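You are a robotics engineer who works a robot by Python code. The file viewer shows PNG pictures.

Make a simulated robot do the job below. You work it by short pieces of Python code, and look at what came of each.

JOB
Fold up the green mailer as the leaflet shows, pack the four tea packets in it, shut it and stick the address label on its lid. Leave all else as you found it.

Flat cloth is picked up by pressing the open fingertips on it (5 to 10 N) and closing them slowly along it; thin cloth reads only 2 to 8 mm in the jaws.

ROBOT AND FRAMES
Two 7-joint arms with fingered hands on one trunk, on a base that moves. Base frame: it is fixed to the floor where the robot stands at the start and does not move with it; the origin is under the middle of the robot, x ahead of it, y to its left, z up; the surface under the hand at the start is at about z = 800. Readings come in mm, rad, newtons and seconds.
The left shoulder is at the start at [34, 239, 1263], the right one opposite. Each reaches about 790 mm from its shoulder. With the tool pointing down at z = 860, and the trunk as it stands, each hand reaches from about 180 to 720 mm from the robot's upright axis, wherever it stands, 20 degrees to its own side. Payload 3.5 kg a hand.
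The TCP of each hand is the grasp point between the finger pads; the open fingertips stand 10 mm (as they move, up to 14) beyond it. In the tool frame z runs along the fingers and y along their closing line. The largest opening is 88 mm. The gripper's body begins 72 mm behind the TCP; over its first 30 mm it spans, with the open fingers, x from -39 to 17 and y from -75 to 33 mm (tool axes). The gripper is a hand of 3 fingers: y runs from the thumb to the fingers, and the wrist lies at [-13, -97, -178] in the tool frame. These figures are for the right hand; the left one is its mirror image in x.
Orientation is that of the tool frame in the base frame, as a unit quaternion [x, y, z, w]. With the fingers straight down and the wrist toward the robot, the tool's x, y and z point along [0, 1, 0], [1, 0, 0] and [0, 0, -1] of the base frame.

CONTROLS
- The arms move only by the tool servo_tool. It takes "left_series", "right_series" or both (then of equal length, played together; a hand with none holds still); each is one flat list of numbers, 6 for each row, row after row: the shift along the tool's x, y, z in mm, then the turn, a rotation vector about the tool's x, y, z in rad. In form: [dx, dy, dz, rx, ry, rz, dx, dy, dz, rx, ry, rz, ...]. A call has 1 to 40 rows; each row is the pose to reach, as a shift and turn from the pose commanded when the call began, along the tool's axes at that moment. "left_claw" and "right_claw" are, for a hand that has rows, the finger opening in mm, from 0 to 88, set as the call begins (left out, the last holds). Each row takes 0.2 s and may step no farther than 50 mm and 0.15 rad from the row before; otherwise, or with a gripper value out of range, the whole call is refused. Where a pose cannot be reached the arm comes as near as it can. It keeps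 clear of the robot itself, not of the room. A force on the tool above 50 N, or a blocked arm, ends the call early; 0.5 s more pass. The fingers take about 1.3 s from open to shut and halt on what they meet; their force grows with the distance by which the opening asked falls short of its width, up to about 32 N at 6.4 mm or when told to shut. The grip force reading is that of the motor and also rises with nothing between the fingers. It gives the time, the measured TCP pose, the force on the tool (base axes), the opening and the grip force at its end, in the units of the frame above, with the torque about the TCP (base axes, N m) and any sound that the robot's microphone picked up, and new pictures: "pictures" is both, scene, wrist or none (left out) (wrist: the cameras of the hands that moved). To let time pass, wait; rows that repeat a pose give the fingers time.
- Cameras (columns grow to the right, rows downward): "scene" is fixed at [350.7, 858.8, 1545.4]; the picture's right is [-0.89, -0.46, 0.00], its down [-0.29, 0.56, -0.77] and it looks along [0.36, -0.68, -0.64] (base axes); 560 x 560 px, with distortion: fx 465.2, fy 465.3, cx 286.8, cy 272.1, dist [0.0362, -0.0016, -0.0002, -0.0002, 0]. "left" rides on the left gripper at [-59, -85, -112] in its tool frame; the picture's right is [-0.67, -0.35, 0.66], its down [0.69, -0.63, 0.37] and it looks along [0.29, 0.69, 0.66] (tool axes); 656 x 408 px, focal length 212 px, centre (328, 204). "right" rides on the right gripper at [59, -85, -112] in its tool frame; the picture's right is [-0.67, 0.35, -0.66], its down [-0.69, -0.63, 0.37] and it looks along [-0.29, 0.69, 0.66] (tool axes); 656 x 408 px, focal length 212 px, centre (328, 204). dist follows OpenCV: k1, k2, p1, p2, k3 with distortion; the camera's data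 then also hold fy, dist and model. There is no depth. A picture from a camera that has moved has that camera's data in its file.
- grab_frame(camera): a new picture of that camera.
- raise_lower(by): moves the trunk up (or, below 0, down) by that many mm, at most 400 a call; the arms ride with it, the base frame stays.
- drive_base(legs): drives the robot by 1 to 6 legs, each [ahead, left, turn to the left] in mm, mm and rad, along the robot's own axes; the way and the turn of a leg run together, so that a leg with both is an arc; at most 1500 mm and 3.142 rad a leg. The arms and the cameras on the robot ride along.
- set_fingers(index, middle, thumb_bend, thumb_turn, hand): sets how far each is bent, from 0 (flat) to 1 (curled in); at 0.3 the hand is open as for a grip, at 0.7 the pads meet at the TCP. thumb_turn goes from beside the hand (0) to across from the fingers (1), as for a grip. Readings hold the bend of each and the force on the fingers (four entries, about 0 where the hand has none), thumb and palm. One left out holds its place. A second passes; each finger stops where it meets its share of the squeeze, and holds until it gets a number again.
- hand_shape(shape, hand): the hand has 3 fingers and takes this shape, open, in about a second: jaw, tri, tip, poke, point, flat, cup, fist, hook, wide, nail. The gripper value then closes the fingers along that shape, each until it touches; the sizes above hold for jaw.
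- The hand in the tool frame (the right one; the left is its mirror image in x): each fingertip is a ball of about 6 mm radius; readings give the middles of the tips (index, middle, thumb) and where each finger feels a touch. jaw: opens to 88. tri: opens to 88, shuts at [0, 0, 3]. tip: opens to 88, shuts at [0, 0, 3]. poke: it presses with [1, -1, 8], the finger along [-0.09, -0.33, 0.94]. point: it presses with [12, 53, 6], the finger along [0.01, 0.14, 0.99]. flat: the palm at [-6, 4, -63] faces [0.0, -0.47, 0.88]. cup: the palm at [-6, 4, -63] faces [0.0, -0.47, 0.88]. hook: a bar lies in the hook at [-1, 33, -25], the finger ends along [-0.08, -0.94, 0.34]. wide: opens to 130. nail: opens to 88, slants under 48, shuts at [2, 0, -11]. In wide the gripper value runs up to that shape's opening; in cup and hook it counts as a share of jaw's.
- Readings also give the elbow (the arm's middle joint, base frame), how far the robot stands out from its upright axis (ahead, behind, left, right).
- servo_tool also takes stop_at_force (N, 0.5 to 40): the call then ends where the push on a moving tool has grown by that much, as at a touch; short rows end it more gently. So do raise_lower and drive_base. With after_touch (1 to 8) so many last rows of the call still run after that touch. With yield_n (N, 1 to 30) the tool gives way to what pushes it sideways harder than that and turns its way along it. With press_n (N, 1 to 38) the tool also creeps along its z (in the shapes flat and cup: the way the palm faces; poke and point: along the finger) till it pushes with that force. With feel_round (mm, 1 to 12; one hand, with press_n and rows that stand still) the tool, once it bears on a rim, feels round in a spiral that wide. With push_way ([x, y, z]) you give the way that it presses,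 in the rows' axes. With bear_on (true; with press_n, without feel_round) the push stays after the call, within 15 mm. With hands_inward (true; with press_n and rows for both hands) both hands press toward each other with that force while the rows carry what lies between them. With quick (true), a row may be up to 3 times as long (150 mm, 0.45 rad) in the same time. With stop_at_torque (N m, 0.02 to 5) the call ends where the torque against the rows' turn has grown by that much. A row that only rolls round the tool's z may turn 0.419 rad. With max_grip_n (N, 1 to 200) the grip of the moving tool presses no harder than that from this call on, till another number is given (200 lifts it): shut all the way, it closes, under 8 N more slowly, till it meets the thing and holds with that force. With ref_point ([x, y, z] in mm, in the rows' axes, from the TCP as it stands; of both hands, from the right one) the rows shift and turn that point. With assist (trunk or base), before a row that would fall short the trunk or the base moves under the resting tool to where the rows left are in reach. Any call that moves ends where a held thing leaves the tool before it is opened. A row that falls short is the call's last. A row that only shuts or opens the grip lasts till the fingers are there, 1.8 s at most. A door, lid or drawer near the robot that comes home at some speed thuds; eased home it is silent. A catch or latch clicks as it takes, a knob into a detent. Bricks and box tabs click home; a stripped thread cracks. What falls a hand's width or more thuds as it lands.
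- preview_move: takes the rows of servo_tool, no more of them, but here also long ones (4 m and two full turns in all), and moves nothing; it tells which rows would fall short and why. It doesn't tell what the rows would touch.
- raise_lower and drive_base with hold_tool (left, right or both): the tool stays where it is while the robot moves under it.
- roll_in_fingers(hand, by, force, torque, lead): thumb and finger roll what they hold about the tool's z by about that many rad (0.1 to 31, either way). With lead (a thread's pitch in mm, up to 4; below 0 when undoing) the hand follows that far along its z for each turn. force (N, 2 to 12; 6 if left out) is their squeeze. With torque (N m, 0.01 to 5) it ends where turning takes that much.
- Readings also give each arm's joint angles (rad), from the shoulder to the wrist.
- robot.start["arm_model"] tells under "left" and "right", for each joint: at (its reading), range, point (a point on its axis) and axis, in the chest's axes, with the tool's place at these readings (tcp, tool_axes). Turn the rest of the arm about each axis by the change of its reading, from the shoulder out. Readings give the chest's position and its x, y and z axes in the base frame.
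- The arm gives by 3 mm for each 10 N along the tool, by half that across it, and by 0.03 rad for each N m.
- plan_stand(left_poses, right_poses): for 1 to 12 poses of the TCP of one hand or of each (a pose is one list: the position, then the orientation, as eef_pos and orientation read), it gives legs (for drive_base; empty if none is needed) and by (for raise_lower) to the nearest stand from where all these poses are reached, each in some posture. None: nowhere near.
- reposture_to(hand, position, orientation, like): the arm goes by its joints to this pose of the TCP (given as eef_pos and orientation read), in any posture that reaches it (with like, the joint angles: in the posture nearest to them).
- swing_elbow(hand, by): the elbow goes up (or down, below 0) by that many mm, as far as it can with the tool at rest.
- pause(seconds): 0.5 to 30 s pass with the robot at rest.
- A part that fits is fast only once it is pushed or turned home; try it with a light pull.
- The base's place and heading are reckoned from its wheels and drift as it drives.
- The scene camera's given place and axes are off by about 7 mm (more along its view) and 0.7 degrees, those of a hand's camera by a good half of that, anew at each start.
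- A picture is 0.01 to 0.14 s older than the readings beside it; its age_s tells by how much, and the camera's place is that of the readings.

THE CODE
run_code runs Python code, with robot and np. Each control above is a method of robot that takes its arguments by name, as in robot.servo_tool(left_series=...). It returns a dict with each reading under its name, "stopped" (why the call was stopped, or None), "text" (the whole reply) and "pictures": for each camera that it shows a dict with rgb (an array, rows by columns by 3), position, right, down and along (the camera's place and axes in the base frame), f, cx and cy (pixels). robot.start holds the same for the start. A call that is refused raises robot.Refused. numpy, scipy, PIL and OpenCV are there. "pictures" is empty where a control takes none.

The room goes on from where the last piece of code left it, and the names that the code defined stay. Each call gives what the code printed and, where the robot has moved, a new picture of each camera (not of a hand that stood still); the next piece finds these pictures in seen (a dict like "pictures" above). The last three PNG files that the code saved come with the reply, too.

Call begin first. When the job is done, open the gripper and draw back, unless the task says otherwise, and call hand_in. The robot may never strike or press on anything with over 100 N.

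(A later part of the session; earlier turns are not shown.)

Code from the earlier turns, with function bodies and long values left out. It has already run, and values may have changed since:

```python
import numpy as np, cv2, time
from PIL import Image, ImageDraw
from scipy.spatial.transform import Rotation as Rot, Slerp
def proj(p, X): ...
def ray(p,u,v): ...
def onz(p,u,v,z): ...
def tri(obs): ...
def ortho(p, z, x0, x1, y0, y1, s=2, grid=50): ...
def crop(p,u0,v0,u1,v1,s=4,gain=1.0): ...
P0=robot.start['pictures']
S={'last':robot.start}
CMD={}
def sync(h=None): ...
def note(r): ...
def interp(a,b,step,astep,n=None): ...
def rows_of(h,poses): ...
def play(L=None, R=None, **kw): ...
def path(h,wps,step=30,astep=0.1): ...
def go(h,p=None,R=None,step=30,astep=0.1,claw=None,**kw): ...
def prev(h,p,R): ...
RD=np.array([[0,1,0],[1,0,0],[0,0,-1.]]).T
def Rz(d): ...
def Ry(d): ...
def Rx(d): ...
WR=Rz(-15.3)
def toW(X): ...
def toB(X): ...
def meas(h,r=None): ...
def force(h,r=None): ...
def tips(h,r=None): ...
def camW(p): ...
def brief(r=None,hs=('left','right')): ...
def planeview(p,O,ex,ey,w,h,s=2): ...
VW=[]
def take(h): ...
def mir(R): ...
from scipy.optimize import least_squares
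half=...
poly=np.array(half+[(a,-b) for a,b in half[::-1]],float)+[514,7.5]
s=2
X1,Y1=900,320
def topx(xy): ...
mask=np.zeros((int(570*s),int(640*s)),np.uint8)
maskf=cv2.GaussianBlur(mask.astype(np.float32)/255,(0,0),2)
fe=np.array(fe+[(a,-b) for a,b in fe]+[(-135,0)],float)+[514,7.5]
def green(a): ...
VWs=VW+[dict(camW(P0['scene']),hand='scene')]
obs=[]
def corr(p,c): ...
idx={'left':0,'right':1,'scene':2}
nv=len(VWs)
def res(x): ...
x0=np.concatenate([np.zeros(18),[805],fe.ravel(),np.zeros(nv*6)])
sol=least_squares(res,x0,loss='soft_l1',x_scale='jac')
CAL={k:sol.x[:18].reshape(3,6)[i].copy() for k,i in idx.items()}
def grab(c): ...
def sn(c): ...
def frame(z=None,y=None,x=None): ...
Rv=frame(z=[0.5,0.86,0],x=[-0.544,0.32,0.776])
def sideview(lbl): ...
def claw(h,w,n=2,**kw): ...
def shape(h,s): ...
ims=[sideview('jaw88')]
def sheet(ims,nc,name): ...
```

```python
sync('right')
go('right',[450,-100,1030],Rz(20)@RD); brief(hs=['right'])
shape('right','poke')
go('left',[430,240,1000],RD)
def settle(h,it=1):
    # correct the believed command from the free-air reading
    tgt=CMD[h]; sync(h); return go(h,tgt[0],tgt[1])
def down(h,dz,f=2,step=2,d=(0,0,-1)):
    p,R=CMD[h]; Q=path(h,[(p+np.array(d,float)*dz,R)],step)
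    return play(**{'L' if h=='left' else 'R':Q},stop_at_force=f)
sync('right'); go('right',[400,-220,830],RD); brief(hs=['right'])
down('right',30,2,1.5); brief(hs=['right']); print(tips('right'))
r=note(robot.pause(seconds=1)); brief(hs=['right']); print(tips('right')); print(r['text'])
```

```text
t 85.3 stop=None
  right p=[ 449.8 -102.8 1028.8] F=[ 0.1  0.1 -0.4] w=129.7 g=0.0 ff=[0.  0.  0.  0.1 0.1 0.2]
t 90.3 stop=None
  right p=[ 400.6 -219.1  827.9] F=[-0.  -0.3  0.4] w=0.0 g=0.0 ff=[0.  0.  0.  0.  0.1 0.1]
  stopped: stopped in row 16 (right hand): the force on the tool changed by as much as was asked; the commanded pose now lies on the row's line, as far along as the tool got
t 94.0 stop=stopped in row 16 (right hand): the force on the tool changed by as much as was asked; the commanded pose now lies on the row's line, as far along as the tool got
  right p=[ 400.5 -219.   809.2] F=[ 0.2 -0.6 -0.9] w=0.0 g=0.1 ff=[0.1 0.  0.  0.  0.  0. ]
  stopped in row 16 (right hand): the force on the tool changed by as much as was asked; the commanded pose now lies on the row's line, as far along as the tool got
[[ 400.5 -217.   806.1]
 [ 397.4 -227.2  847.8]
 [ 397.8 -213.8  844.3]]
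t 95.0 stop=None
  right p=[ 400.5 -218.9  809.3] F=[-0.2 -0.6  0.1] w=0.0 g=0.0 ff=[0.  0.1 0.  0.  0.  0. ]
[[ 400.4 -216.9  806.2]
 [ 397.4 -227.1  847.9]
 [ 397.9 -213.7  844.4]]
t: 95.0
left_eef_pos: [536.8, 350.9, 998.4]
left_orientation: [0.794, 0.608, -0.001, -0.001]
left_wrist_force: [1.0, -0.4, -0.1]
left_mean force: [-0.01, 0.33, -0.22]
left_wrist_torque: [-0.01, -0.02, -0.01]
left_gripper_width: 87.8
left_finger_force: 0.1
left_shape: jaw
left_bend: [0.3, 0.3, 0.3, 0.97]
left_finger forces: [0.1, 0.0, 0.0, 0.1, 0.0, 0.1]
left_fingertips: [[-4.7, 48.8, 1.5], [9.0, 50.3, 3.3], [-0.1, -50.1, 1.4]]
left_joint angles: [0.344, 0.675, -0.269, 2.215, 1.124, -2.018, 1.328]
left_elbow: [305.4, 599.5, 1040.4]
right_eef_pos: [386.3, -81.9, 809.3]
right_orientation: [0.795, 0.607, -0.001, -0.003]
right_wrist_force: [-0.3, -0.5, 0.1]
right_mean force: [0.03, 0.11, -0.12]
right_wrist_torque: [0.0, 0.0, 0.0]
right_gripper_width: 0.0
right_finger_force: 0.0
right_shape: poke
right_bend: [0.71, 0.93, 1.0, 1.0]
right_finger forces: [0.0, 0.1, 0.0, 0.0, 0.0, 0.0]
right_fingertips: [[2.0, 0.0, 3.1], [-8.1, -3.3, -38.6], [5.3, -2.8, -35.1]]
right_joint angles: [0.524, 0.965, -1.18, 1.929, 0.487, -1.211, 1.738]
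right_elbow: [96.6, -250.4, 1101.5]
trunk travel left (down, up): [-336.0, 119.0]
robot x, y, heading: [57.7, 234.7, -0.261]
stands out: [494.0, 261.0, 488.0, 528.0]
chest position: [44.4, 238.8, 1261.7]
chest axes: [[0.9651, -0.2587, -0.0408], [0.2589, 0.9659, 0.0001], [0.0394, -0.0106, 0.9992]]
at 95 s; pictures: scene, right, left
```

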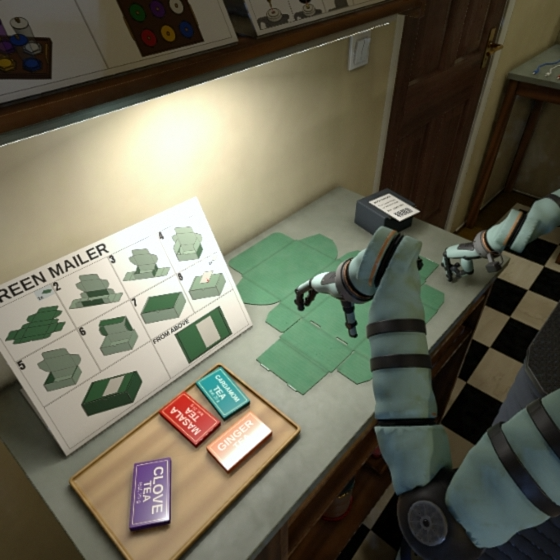

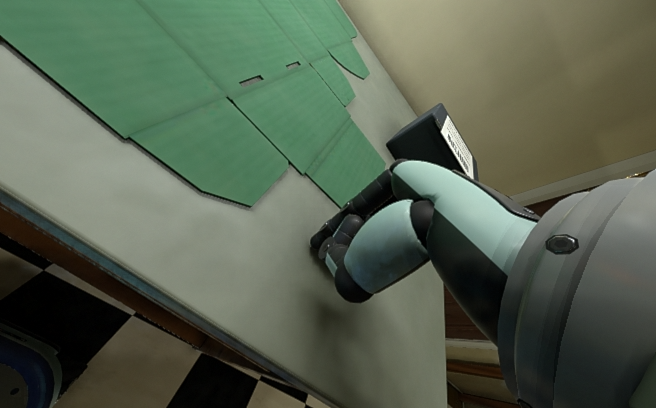

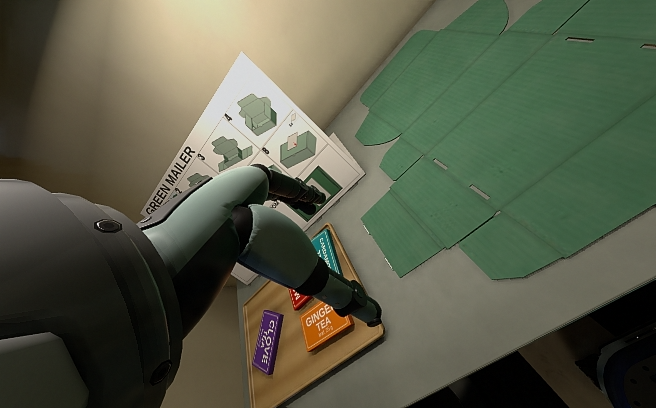

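```python
crop(sn('right'),80,40,400,240,4).save('a.png')
def probe(h,xy,z0=818,f=2):
    go(h,[CMD[h][0][0],CMD[h][0][1],825],RD); go(h,[*xy,z0],RD)
    import io,contextlib
    with contextlib.redirect_stdout(io.StringIO()): down(h,14,f,0.7)
    r=note(robot.pause(seconds=0.5)); print(xy,tips(h)[0],r[h+'_mean force'],r[h+'_finger forces'])
for xy in [(400,-155),(385,-60),(514,-60),(514,-245)]:
    probe('right',xy)
go('right',[514,-245,850],RD)
```

```text
(400, -155) [ 400.1 -154.4  809. ] [0.23, -0.6, 1.48] [2.0, 0.0, 0.0, 0.0, 0.0, 0.1]
(385, -60) [386.9 -57.5 811.1] [-0.45, 0.57, 1.42] [1.8, 0.0, 0.0, 0.0, 0.0, 0.0]
(514, -60) [513.5 -57.9 809.6] [0.07, -0.37, 1.44] [1.1, 0.0, 0.1, 0.0, 0.1, 0.1]
(514, -245) [ 513.2 -243.3  808.3] [0.65, -0.24, 1.76] [1.8, 0.1, 0.0, 0.0, 0.1, 0.0]
at 118 s; pictures: scene, right, a.png
```

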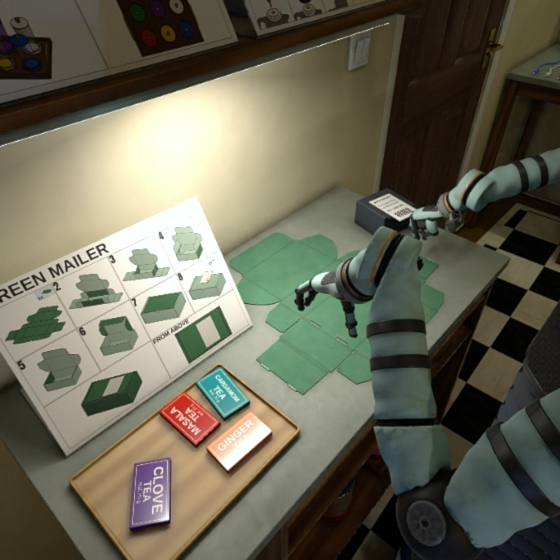

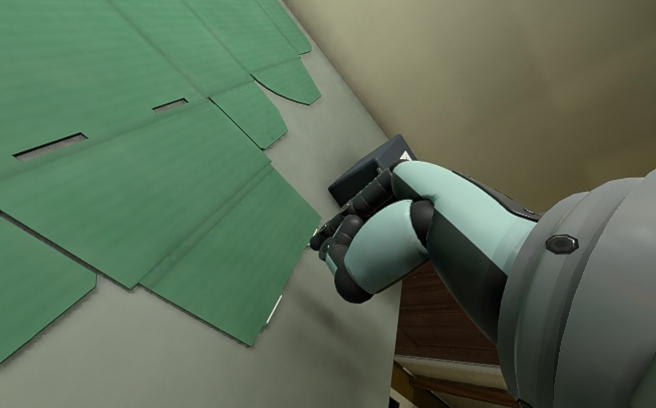

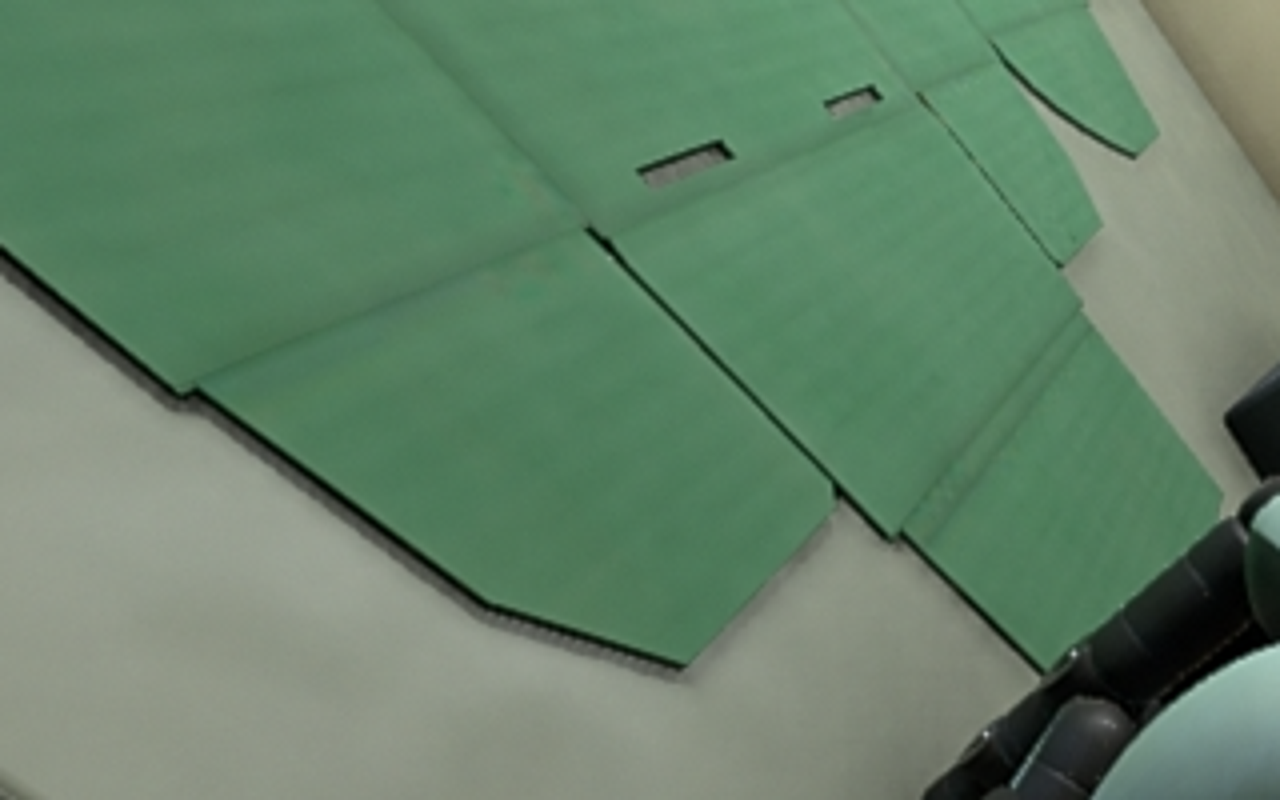

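```python
import io,contextlib
def quiet(f,*a,**k):
    with contextlib.redirect_stdout(io.StringIO()): return f(*a,**k)
def hk(h): return 'L' if h=='left' else 'R'
def press(h,f,n=5,**kw):
    return play(**{hk(h):[CMD[h]]*n},press_n=f,bear_on=True,**kw)
def fingers(h,**k): return note(robot.set_fingers(hand=h,**k))
go('right',[400,-150,880],RD)
shape('right','nail'); claw('right',45); print(S['last']['right_fingertips'],S['last']['right_bend'])
fingers('right',index=0.05,middle=0.05); print(S['last']['right_fingertips'],S['last']['right_bend'])
go('left',[530,50,860],Rz(-60)@RD,claw=60); settle('left')
go('left',[530,50,818]); quiet(down,'left',12,2,1); brief()
press('left',10); brief(); print(tips('left'))
```

```text
[[0.3, 27.7, -11.4], [-7.5, -2.8, -39.8], [1.5, -29.1, -10.8]] [0.57, 0.93, 0.38, 1.0]
[[7.7, 58.5, -7.7], [-9.1, 24.4, -7.0], [1.5, -29.1, -10.8]] [0.25, 0.59, 0.38, 1.0]
t 130.8 stop=stopped in row 8 (left hand): the force on the tool changed by as much as was asked; the commanded pose now lies on the row's line, as far along as the tool got
  left p=[529.6  49.5 812.7] F=[ 0.  -0.1 -0.8] w=60.7 g=0.1 ff=[0.1 0.2 0.1 0.1 0.  0. ]
  right p=[ 402.1 -151.6  879.5] F=[-0.3 -1.1 -0.1] w=90.7 g=0.1 ff=[0.  0.1 0.  0.  0.1 0.1]
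  stopped in row 8 (left hand): the force on the tool changed by as much as was asked; the commanded pose now lies on the row's line, as far along as the tool got
t 132.2 stop=None
  left p=[529.5  48.9 811.8] F=[-0.6  2.5 10.1] w=60.7 g=0.0 ff=[2.8 3.7 0.  0.  3.8 0.1]
  right p=[ 400.3 -150.6  881. ] F=[-0.1 -0.  -0.7] w=90.7 g=0.0 ff=[0.  0.  0.1 0.  0.  0. ]
[[542.3  16.6 808.2]
 [554.7  22.4 809.5]
 [511.4  81.2 808.8]]
at 132 s; pictures: scene, right, left
```

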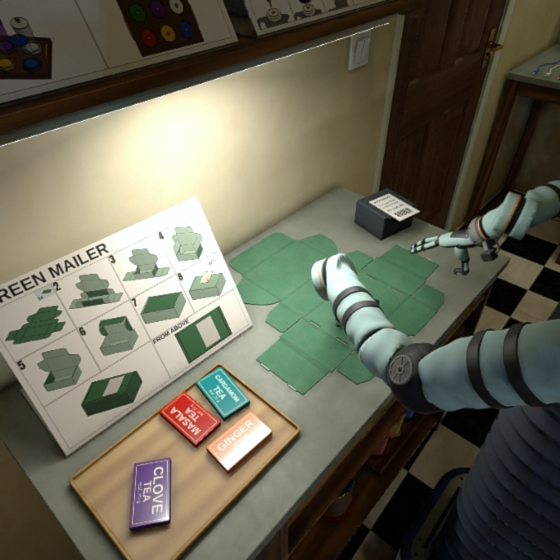

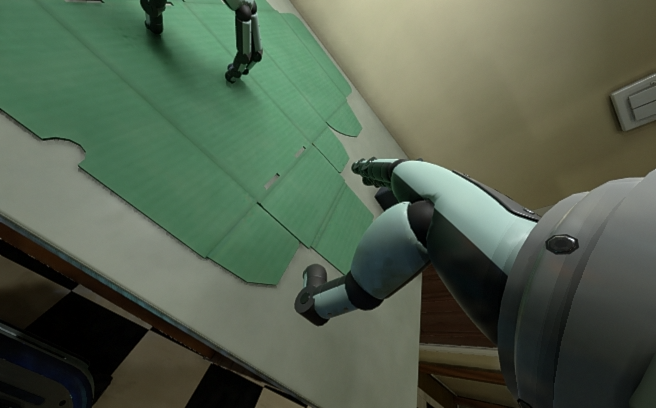

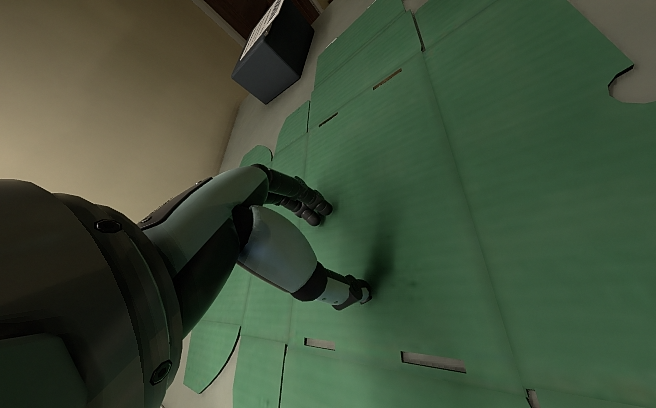

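```python
fingers('right',index=0.03,middle=0.03); fingers('right',index=0.03,middle=0.03); print(S['last']['right_fingertips'],S['last']['right_bend'])
def ft(h,i): return np.array(S['last'][h+'_fingertips'][i],float)
def at(tip,X,R): return (np.array(X,float)-R@tip,R)
TH=ft('right',2)
Rf=Ry(-5)@RD
go('right',*at(TH,[358,-50,830],Rf)); settle('right')
go('right',*at(TH,[358,-50,813],Rf)); quiet(down,'right',12,1.5,0.7); brief(); print(tips('right'))
ortho(grab('right'),803,330,480,-130,50,s=5,grid=10).save('a.png')
```

```text
[[10.5, 78.1, -17.1], [-10.1, 86.1, -12.9], [1.5, -29.1, -10.8]] [0.02, 0.03, 0.38, 1.0]
t 140.1 stop=stopped in row 10 (right hand): the force on the tool changed by as much as was asked; the commanded pose now lies on the row's line, as far along as the tool got
  left p=[529.3  49.2 811.9] F=[-0.3  2.2 10.1] w=58.0 g=0.0 ff=[0.1 9.4 0.1 0.  0.8 0. ]
  right p=[387.5 -50.6 798. ] F=[ 0.3 -0.6  0.4] w=92.8 g=0.3 ff=[0.  0.  0.1 0.  0.8 0.1]
  stopped in row 10 (right hand): the force on the tool changed by as much as was asked; the commanded pose now lies on the row's line, as far along as the tool got
[[463.9 -40.4 821.6]
 [472.2 -61.  818. ]
 [357.2 -50.3 807. ]]
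at 140 s; pictures: scene, right, a.png
```

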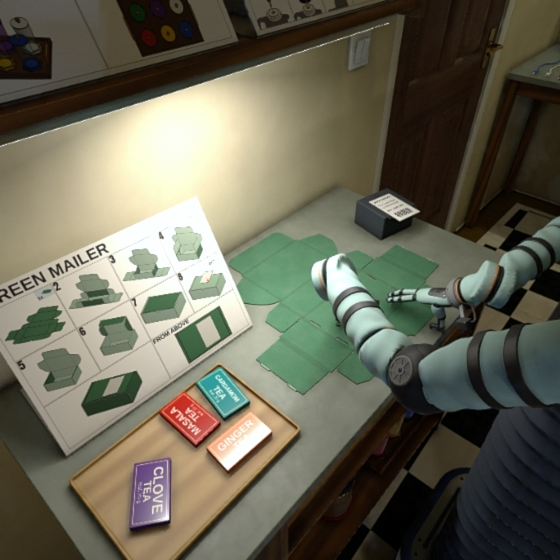

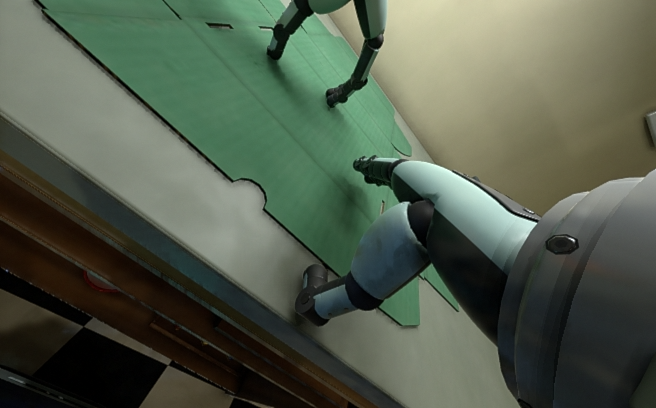

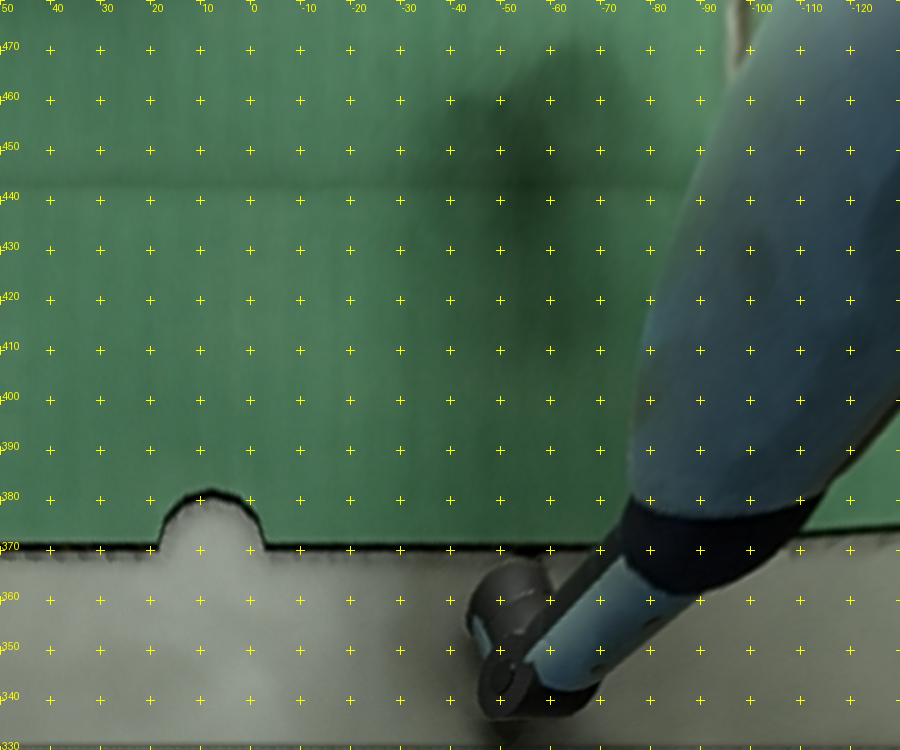

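```python
def mf(h):
    r=note(robot.pause(seconds=0.5)); return np.array(r[h+'_mean force'])@WR
def tipst(h,i):
    f=mf(h); r=S['last']; print(h,'tip',tips(h)[i],'F',f,'ff',r[h+'_finger forces'],[ (k,v) for k,v in r.items() if 'touch' in k and k.startswith(h)])
tipst('right',2)
for k in range(7):
    p,R=CMD['right']; go('right',p+[2,0,0],R); tipst('right',2)
    if np.array(S['last']['right_mean force'])@WR@[1,0,0]<-3: break
crop(grab('right'),200,180,400,340,5,1.4).save('a.png')
```

```text
right tip [357.2 -50.3 807. ] F [-0.2  0.2  0.9] ff [0.0, 0.1, 0.1, 0.0, 0.6, 0.0] [('right_touch', [None, None, [-1.6, -24.7, -4.3]])]
right tip [358.6 -51.5 807.5] F [-0.1  0.   0.6] ff [0.0, 0.0, 0.0, 0.0, 0.5, 0.1] [('right_touch', [None, None, [-1.0, -25.0, -4.0]])]
right tip [361.5 -50.9 806.9] F [ 0.5  0.  -0.2] ff [0.0, 0.1, 0.0, 0.0, 0.0, 0.0] []
right tip [362.2 -52.2 807.8] F [ 0.1 -0.2  0. ] ff [0.0, 0.0, 0.0, 0.1, 0.0, 0.1] []
right tip [363.8 -51.2 808.3] F [ 0.  -0.1  0.1] ff [0.1, 0.0, 0.0, 0.0, 0.0, 0.0] []
right tip [365.4 -51.5 808.1] F [0.2 0.  0.1] ff [0.1, 0.0, 0.0, 0.1, 0.0, 0.1] []
right tip [368.5 -51.3 806.9] F [-1.9  0.3  1.3] ff [0.0, 0.1, 0.0, 0.0, 2.4, 0.0] [('right_touch', [None, None, [-1.5, -26.2, -5.2]])]
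right tip [368.4 -51.2 807. ] F [-3.4 -0.1  1.8] ff [0.0, 0.1, 0.0, 0.1, 4.3, 0.0] [('right_touch', [None, None, [-0.9, -26.5, -5.0]])]
at 148 s; pictures: scene, right, a.png
```

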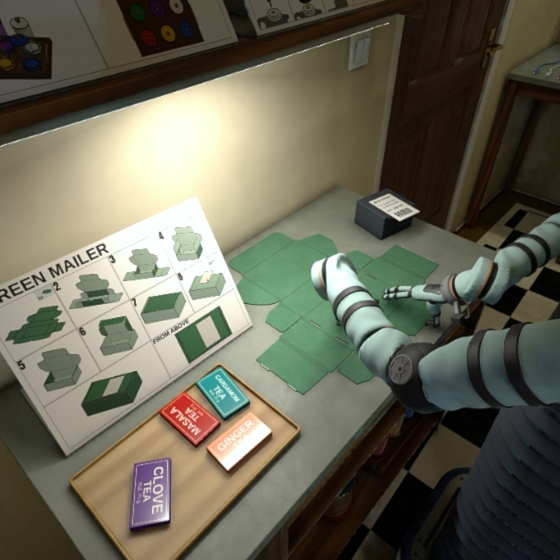

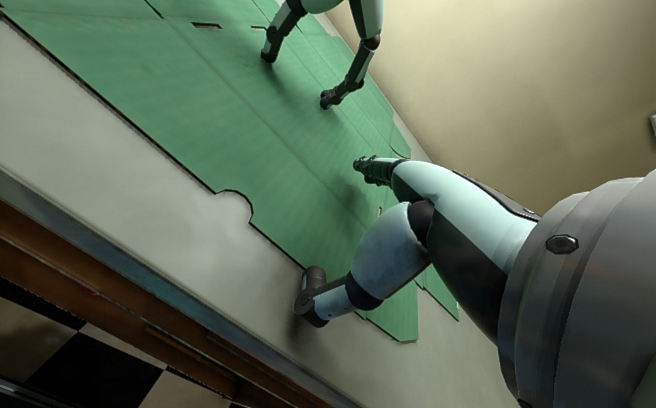

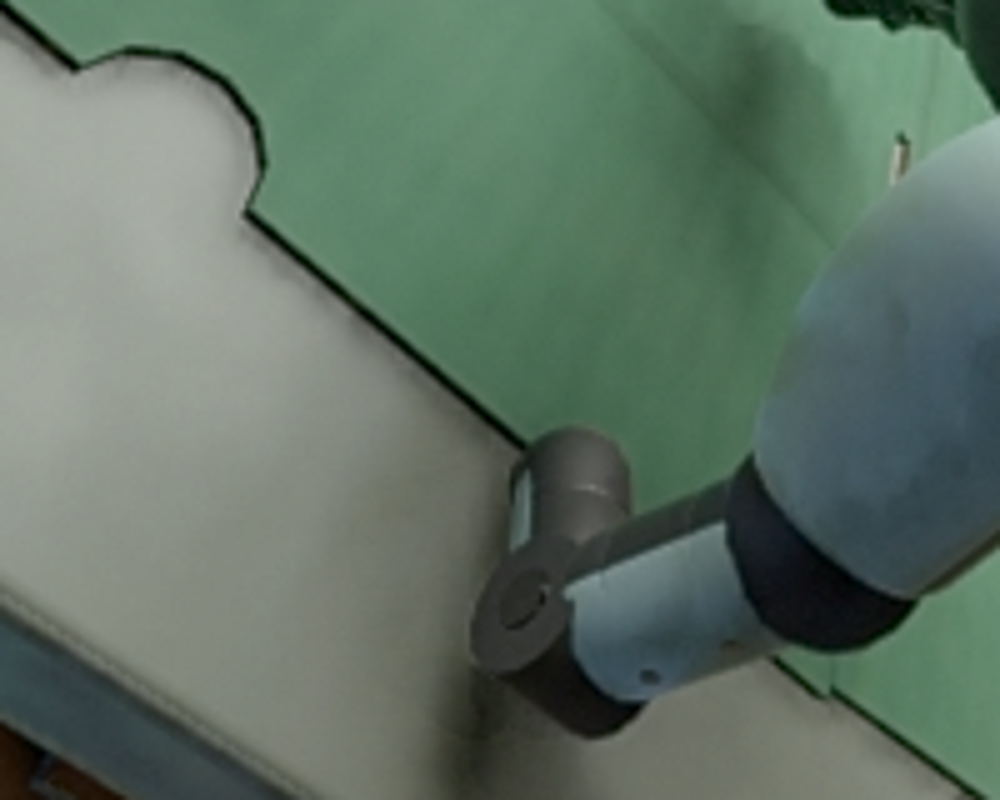

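```python
c0=np.array([443,-51,801.]); p,R=CMD['right']; T0=p+R@TH; print(T0)
v0=T0-c0
for a in [2,4,7,10,14]:
    go('right',*at(TH,c0+Ry(a)@v0,R),step=2); tipst('right',2)
crop(grab('right'),150,130,450,350,4,1.4).save('a.png')
```

```text
[371.6 -49.1 806.3]
right tip [369.  -50.3 809.9] F [-2.6 -0.7 -0.5] ff [0.0, 0.0, 0.1, 0.1, 2.9, 0.0] [('right_touch', [None, None, [-1.5, -26.3, -3.6]])]
right tip [368.5 -51.6 809.9] F [-2.6 -0.4 -0.8] ff [0.1, 0.0, 0.1, 0.0, 2.2, 0.0] [('right_touch', [None, None, [-1.9, -27.0, -3.8]])]
right tip [371.9 -50.5 815.3] F [-0.1 -0.1 -0. ] ff [0.0, 0.1, 0.0, 0.1, 0.0, 0.1] []
right tip [372.7 -48.9 817.9] F [ 0.1  0.2 -0.1] ff [0.0, 0.0, 0.0, 0.0, 0.0, 0.1] []
right tip [373.7 -51.1 823.4] F [-0.2 -0.3  0.1] ff [0.0, 0.0, 0.1, 0.1, 0.0, 0.0] []
at 155 s; pictures: scene, right, a.png
```

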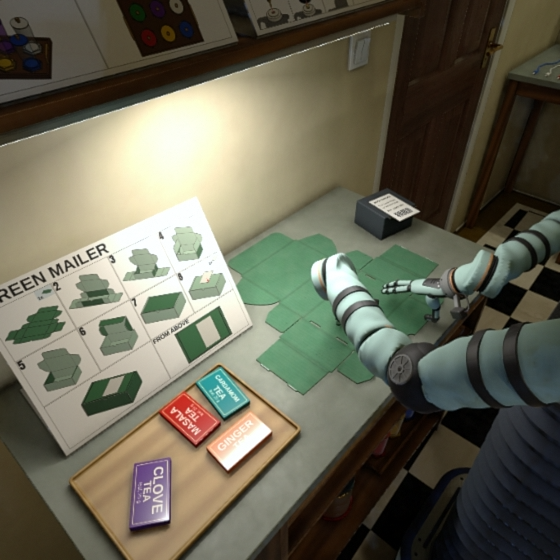

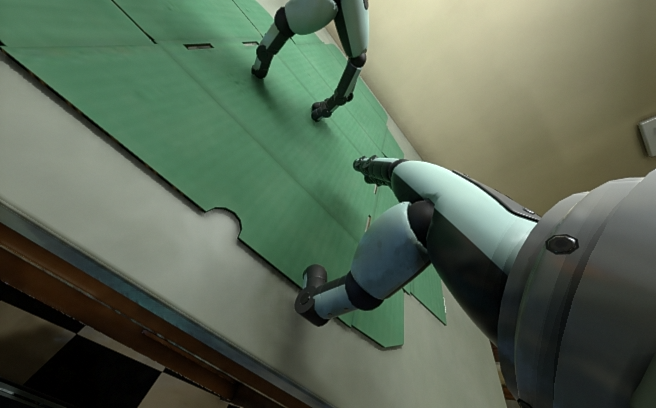

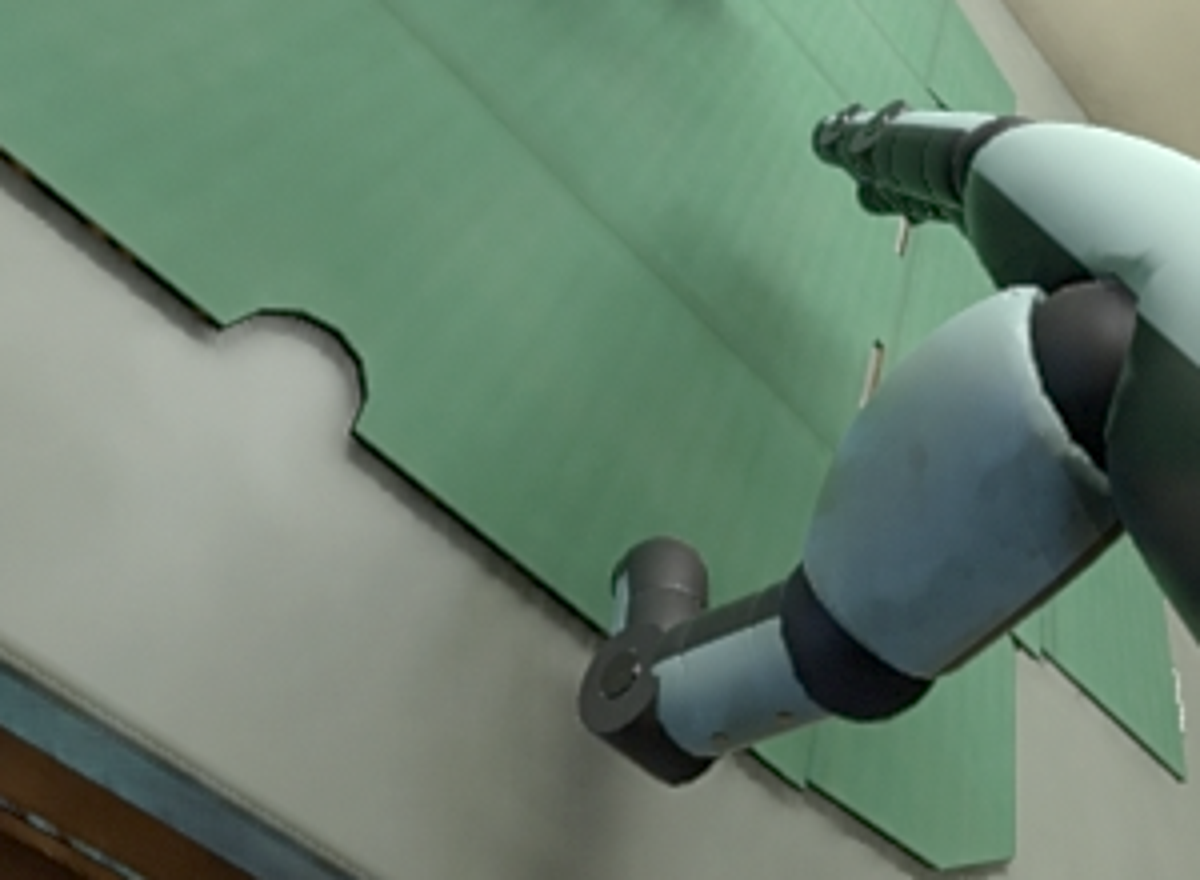

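```python
go('right',*at(TH,[350,-50,840],Rf))
shape('right','jaw'); claw('right',66)
for i in range(2): fingers('right',index=0.03,middle=0.03)
print(S['last']['right_fingertips'],S['last']['right_bend'])
TH=ft('right',2); Rf=Ry(-5)@RD
go('right',*at(TH,[358,-50,815],Rf)); quiet(down,'right',12,1.5,0.7); tipst('right',2)
quiet(down,'right',14,3,0.7,d=(1,0,0)); tipst('right',2)
for k in range(2):
    p,R=CMD['right']; go('right',p+[1.5,0,0],R); tipst('right',2)
crop(grab('right'),150,180,450,400,4,1.4).save('a.png')
```

```text
[[8.6, 77.0, -15.9], [-9.9, 86.3, -13.4], [0.9, -39.9, 2.7]] [0.03, 0.02, 0.13, 1.0]
right tip [355.1 -51.6 806.5] F [ 0.  -0.1  1.2] ff [0.1, 0.0, 0.0, 0.0, 1.2, 0.0] [('right_touch', [None, None, [0.9, -40.5, 8.1]])]
right tip [366.8 -53.4 806.6] F [-1.2 -0.5  0.3] ff [0.1, 0.1, 0.0, 0.0, 1.1, 0.0] [('right_touch', [None, None, [0.1, -36.5, 4.8]])]
right tip [368.5 -51.1 807.4] F [-1.7 -0.2  0. ] ff [0.0, 0.0, 0.0, 0.1, 1.6, 0.0] [('right_touch', [None, None, [-0.8, -38.4, 4.0]])]
right tip [369.6 -51.3 806.1] F [-1.5  0.2  0.8] ff [0.0, 0.0, 0.0, 0.0, 1.7, 0.0] [('right_touch', [None, None, [0.8, -39.0, 5.6]])]
at 173 s; pictures: scene, right, a.png
```

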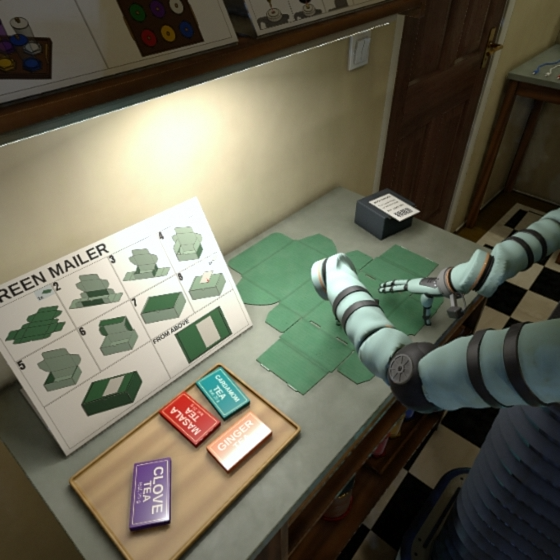

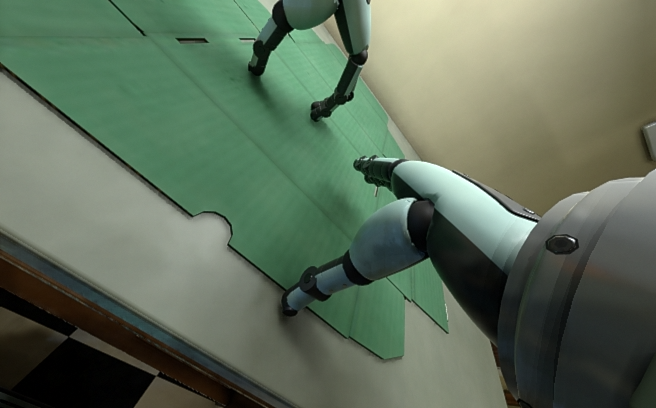

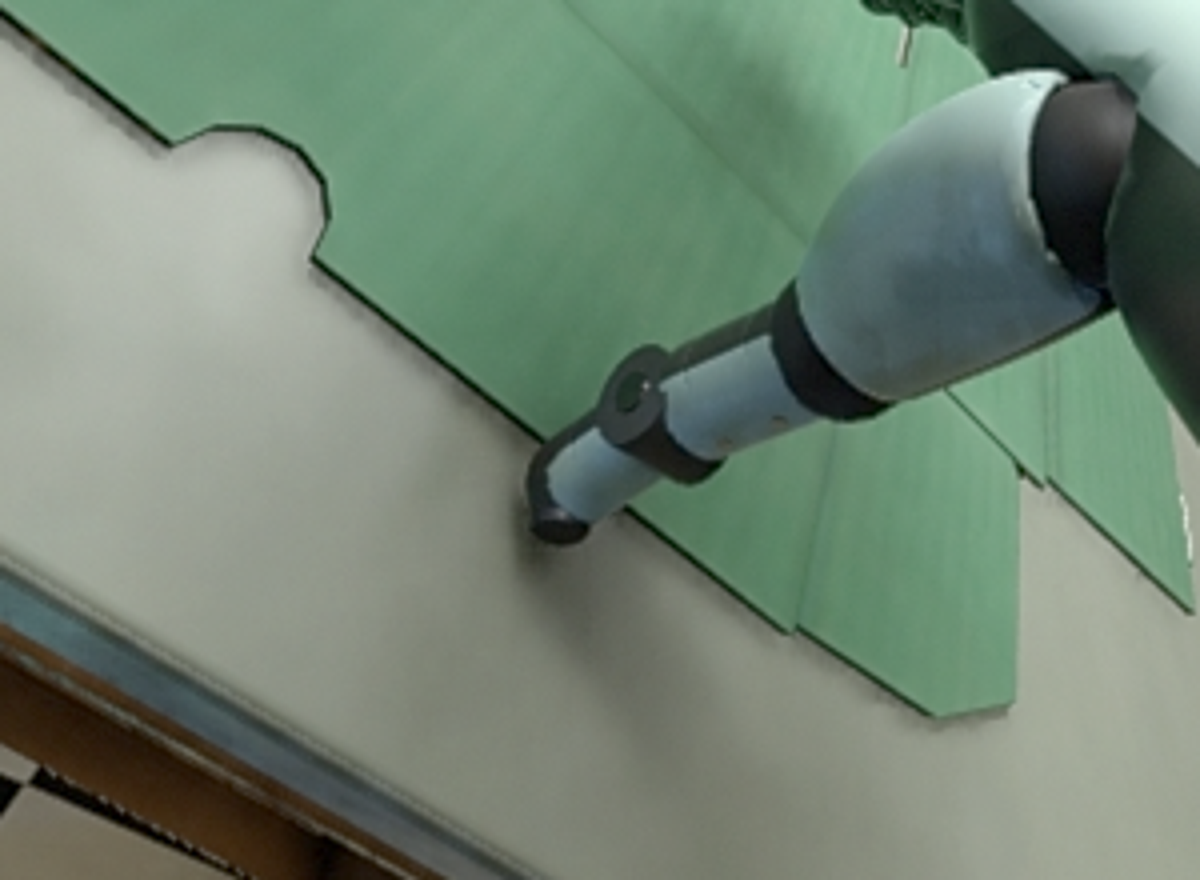

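```python
print(S['last']['right_fingertips'],S['last']['left_fingertips'],S['last']['left_finger forces'],tips('left'), force('left'))
ortho(grab('right'),803,330,600,-150,150,s=4,grid=10).save('a.png')
ortho(grab('left'),803,330,600,-150,150,s=4,grid=10).save('b.png')
```

```text
[[9.7, 79.1, -17.4], [-9.9, 86.3, -13.4], [0.4, -42.3, 1.6]] [[-5.4, 35.4, 3.7], [9.5, 35.3, 2.1], [-0.3, -34.5, 3.3]] [2.9, 0.9, 0.0, 0.0, 5.3, 0.0] [[542.4  15.7 808.4]
 [555.3  23.2 810.1]
 [512.3  79.  808.5]] [0.4 0.7 9.4]
at 173 s; pictures: a.png, b.png
```

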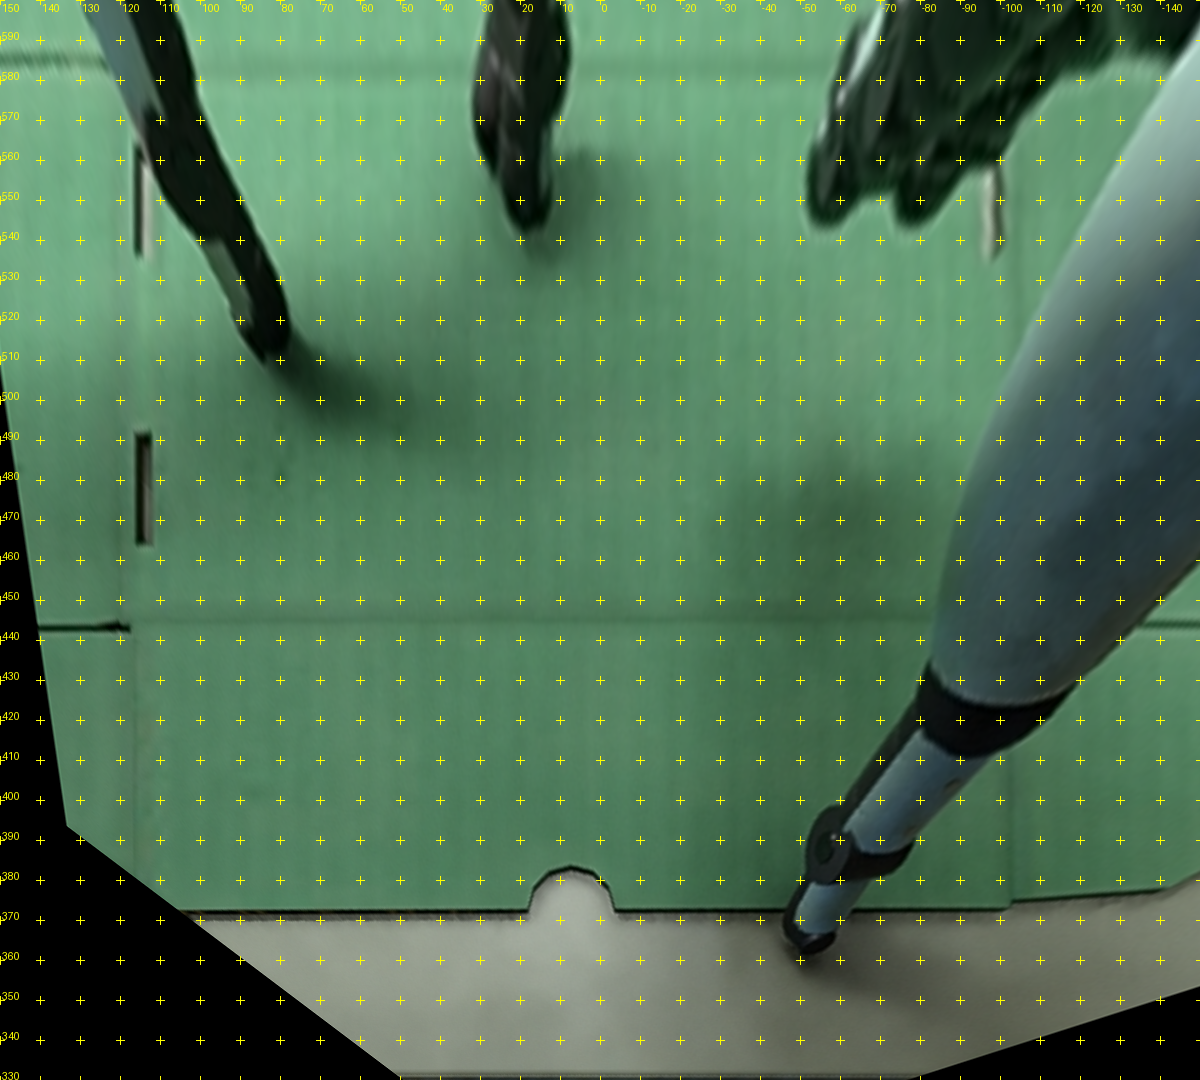

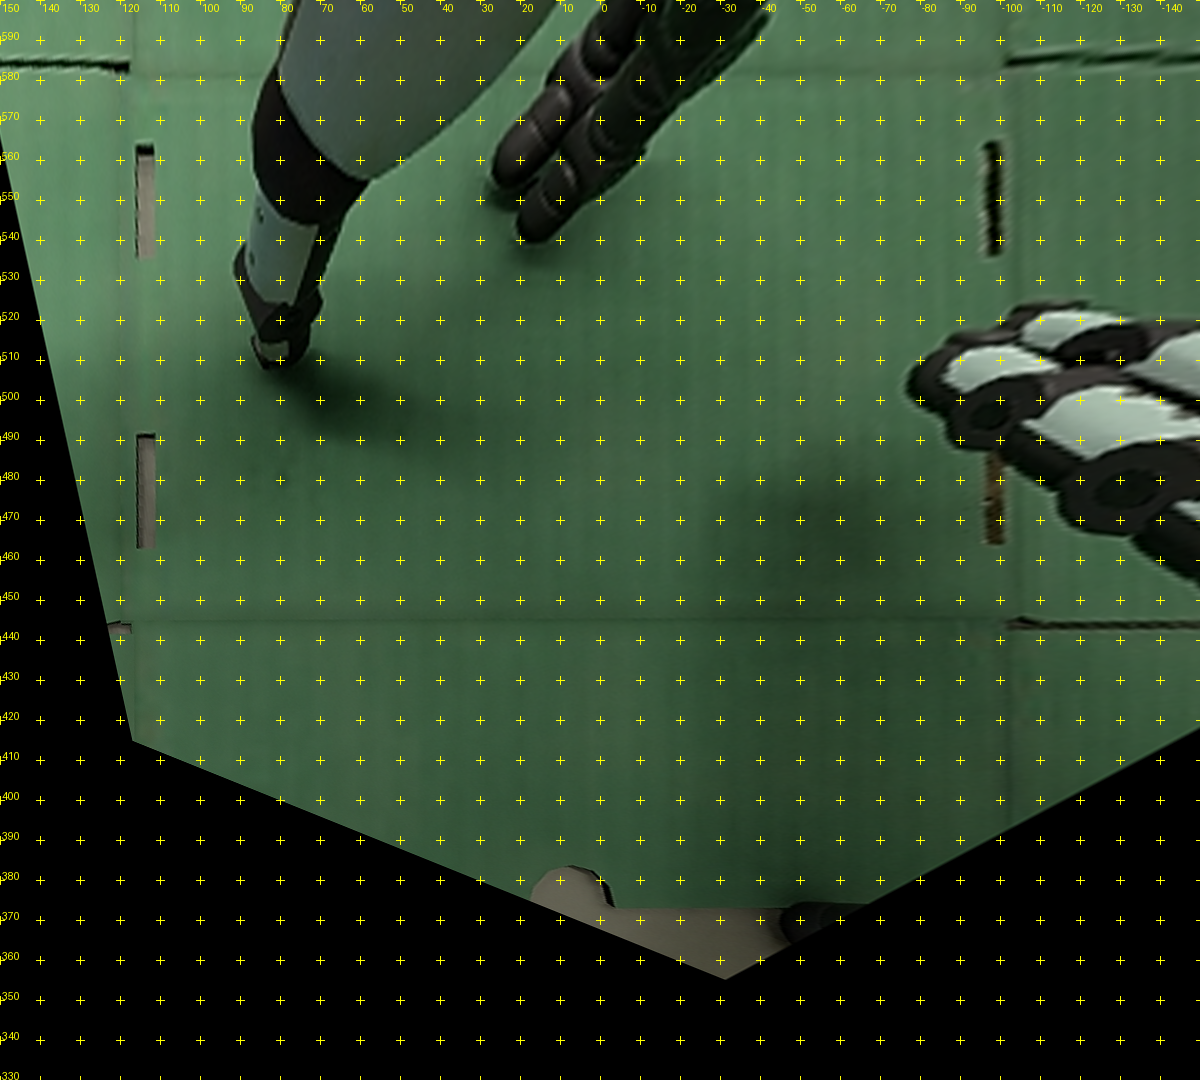

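```python
p,R=CMD['right']; go('right',p+[3,0,0],R); tipst('right',2); print(ft('right',2))
c0=np.array([444,-51,801.]); p,R=CMD['right']; T0=p+R@TH; print(T0)
v0=T0-c0
for a in [2,4,7,10,14]:
    go('right',*at(TH,c0+Ry(a)@v0,R),step=2); tipst('right',2)
crop(grab('right'),150,180,450,400,4,1.4).save('a.png')
```

```text
right tip [370.1 -50.8 805.9] F [-2.9 -0.7  0.9] ff [0.0, 0.0, 0.1, 0.1, 2.5, 0.1] [('right_touch', [None, None, [-1.6, -41.5, 5.3]])]
[ -0.7 -42.9   1.3]
[374.8 -51.5 806.3]
right tip [374.1 -51.6 809. ] F [-1.2 -0.1  1.9] ff [0.0, 0.0, 0.0, 0.1, 1.9, 0.1] [('right_touch', [None, None, [-0.2, -42.6, 7.1]])]
right tip [376.  -51.5 808.3] F [0.2 0.3 0.3] ff [0.0, 0.0, 0.0, 0.0, 0.0, 0.0] []
right tip [376.5 -52.  813.7] F [0.1 0.  0.3] ff [0.1, 0.0, 0.1, 0.0, 0.1, 0.0] []
right tip [376.3 -51.5 816.2] F [-0.2  0.3  0.1] ff [0.1, 0.1, 0.1, 0.1, 0.0, 0.0] []
right tip [378.3 -50.2 821.7] F [-0.   0.  -0.3] ff [0.0, 0.0, 0.0, 0.0, 0.1, 0.1] []
at 180 s; pictures: scene, right, a.png
```

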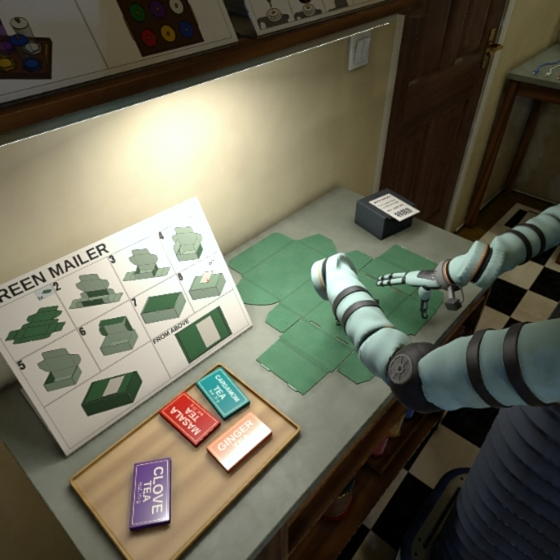

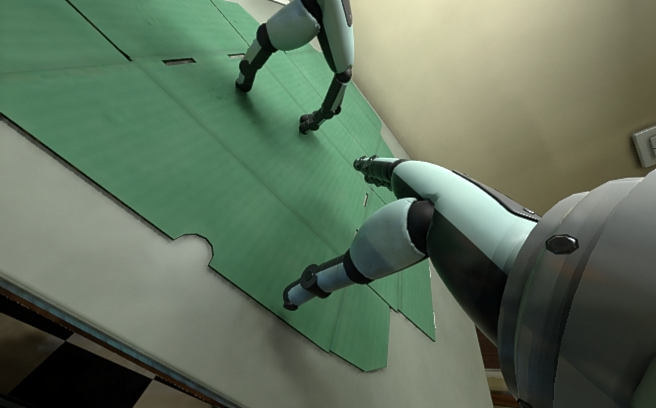

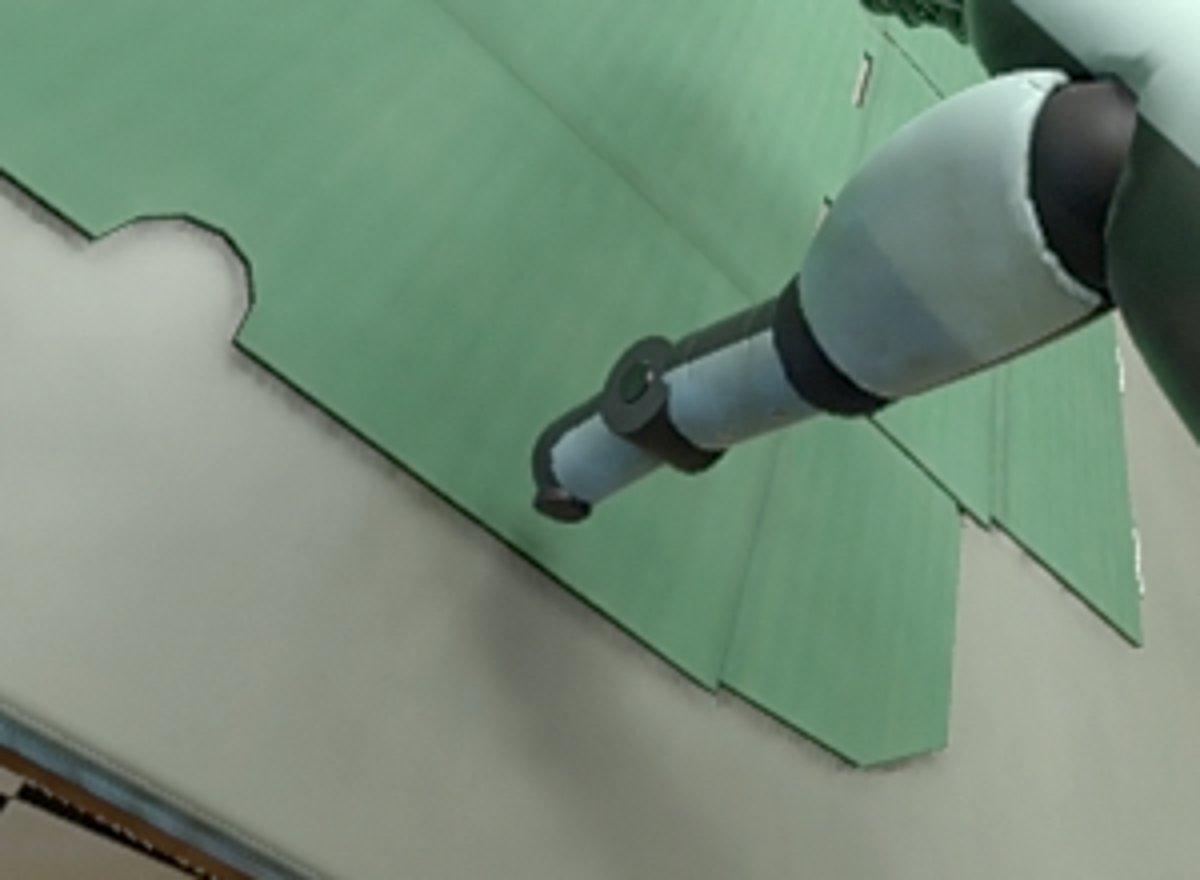

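```python
go('right',*at(TH,[350,-50,850],Rf))
shape('right','nail'); claw('right',45)
for i in range(3): fingers('right',index=0.03,middle=0.03)
print(S['last']['right_fingertips'],S['last']['right_bend'])
TH=np.array([0.5,-28.9,-10.6]); Rf=Ry(-3)@RD
go('right',*at(TH,[358,-50,815],Rf)); quiet(down,'right',12,1.5,0.7); tipst('right',2)
p,R=CMD['right']
play(R=[(p,R)]*3+path('right',[(p+[8,0,0],R)],1.5),press_n=3); tipst('right',2)
for k in range(3):
    p,R=CMD['right']; play(R=path('right',[(p+[2.5,0,0],R)],1.3),press_n=3); tipst('right',2); print(ft('right',2))
crop(grab('right'),200,180,400,340,5,1.4).save('a.png')
```

```text
[[9.5, 78.1, -18.1], [-9.0, 85.8, -13.2], [0.1, -29.4, -11.8]] [0.04, 0.03, 0.38, 1.0]
right tip [357.7 -47.4 806.8] F [-0.3 -0.3  1.1] ff [0.1, 0.0, 0.0, 0.0, 0.7, 0.0] [('right_touch', [None, None, [-3.3, -26.2, -5.2]])]
right tip [366.6 -47.8 806.6] F [-1.8 -0.3  3.2] ff [0.0, 0.1, 0.1, 0.0, 3.4, 0.0] [('right_touch', [None, None, [-2.7, -25.1, -3.7]])]
right tip [368.5 -48.  806.6] F [-1.6  0.2  3.4] ff [0.1, 0.0, 0.1, 0.1, 3.9, 0.0] [('right_touch', [None, None, [-2.1, -25.0, -3.8]])]
[  0.1 -28.7 -10.6]
right tip [368.5 -48.2 807.8] F [-4.1 -0.3  3.1] ff [0.0, 0.0, 0.2, 0.0, 5.9, 0.1] [('right_touch', [None, None, [-1.0, -25.8, -6.6]])]
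[ -0.3 -29.9 -11.2]
right tip [371.2 -49.8 807.2] F [-5.9 -1.   5.1] ff [0.0, 0.0, 0.1, 0.0, 8.3, 0.0] [('right_touch', [None, None, [-0.8, -27.3, -5.4]])]
[ -0.3 -29.9 -11.2]
at 198 s; pictures: scene, right, a.png
```

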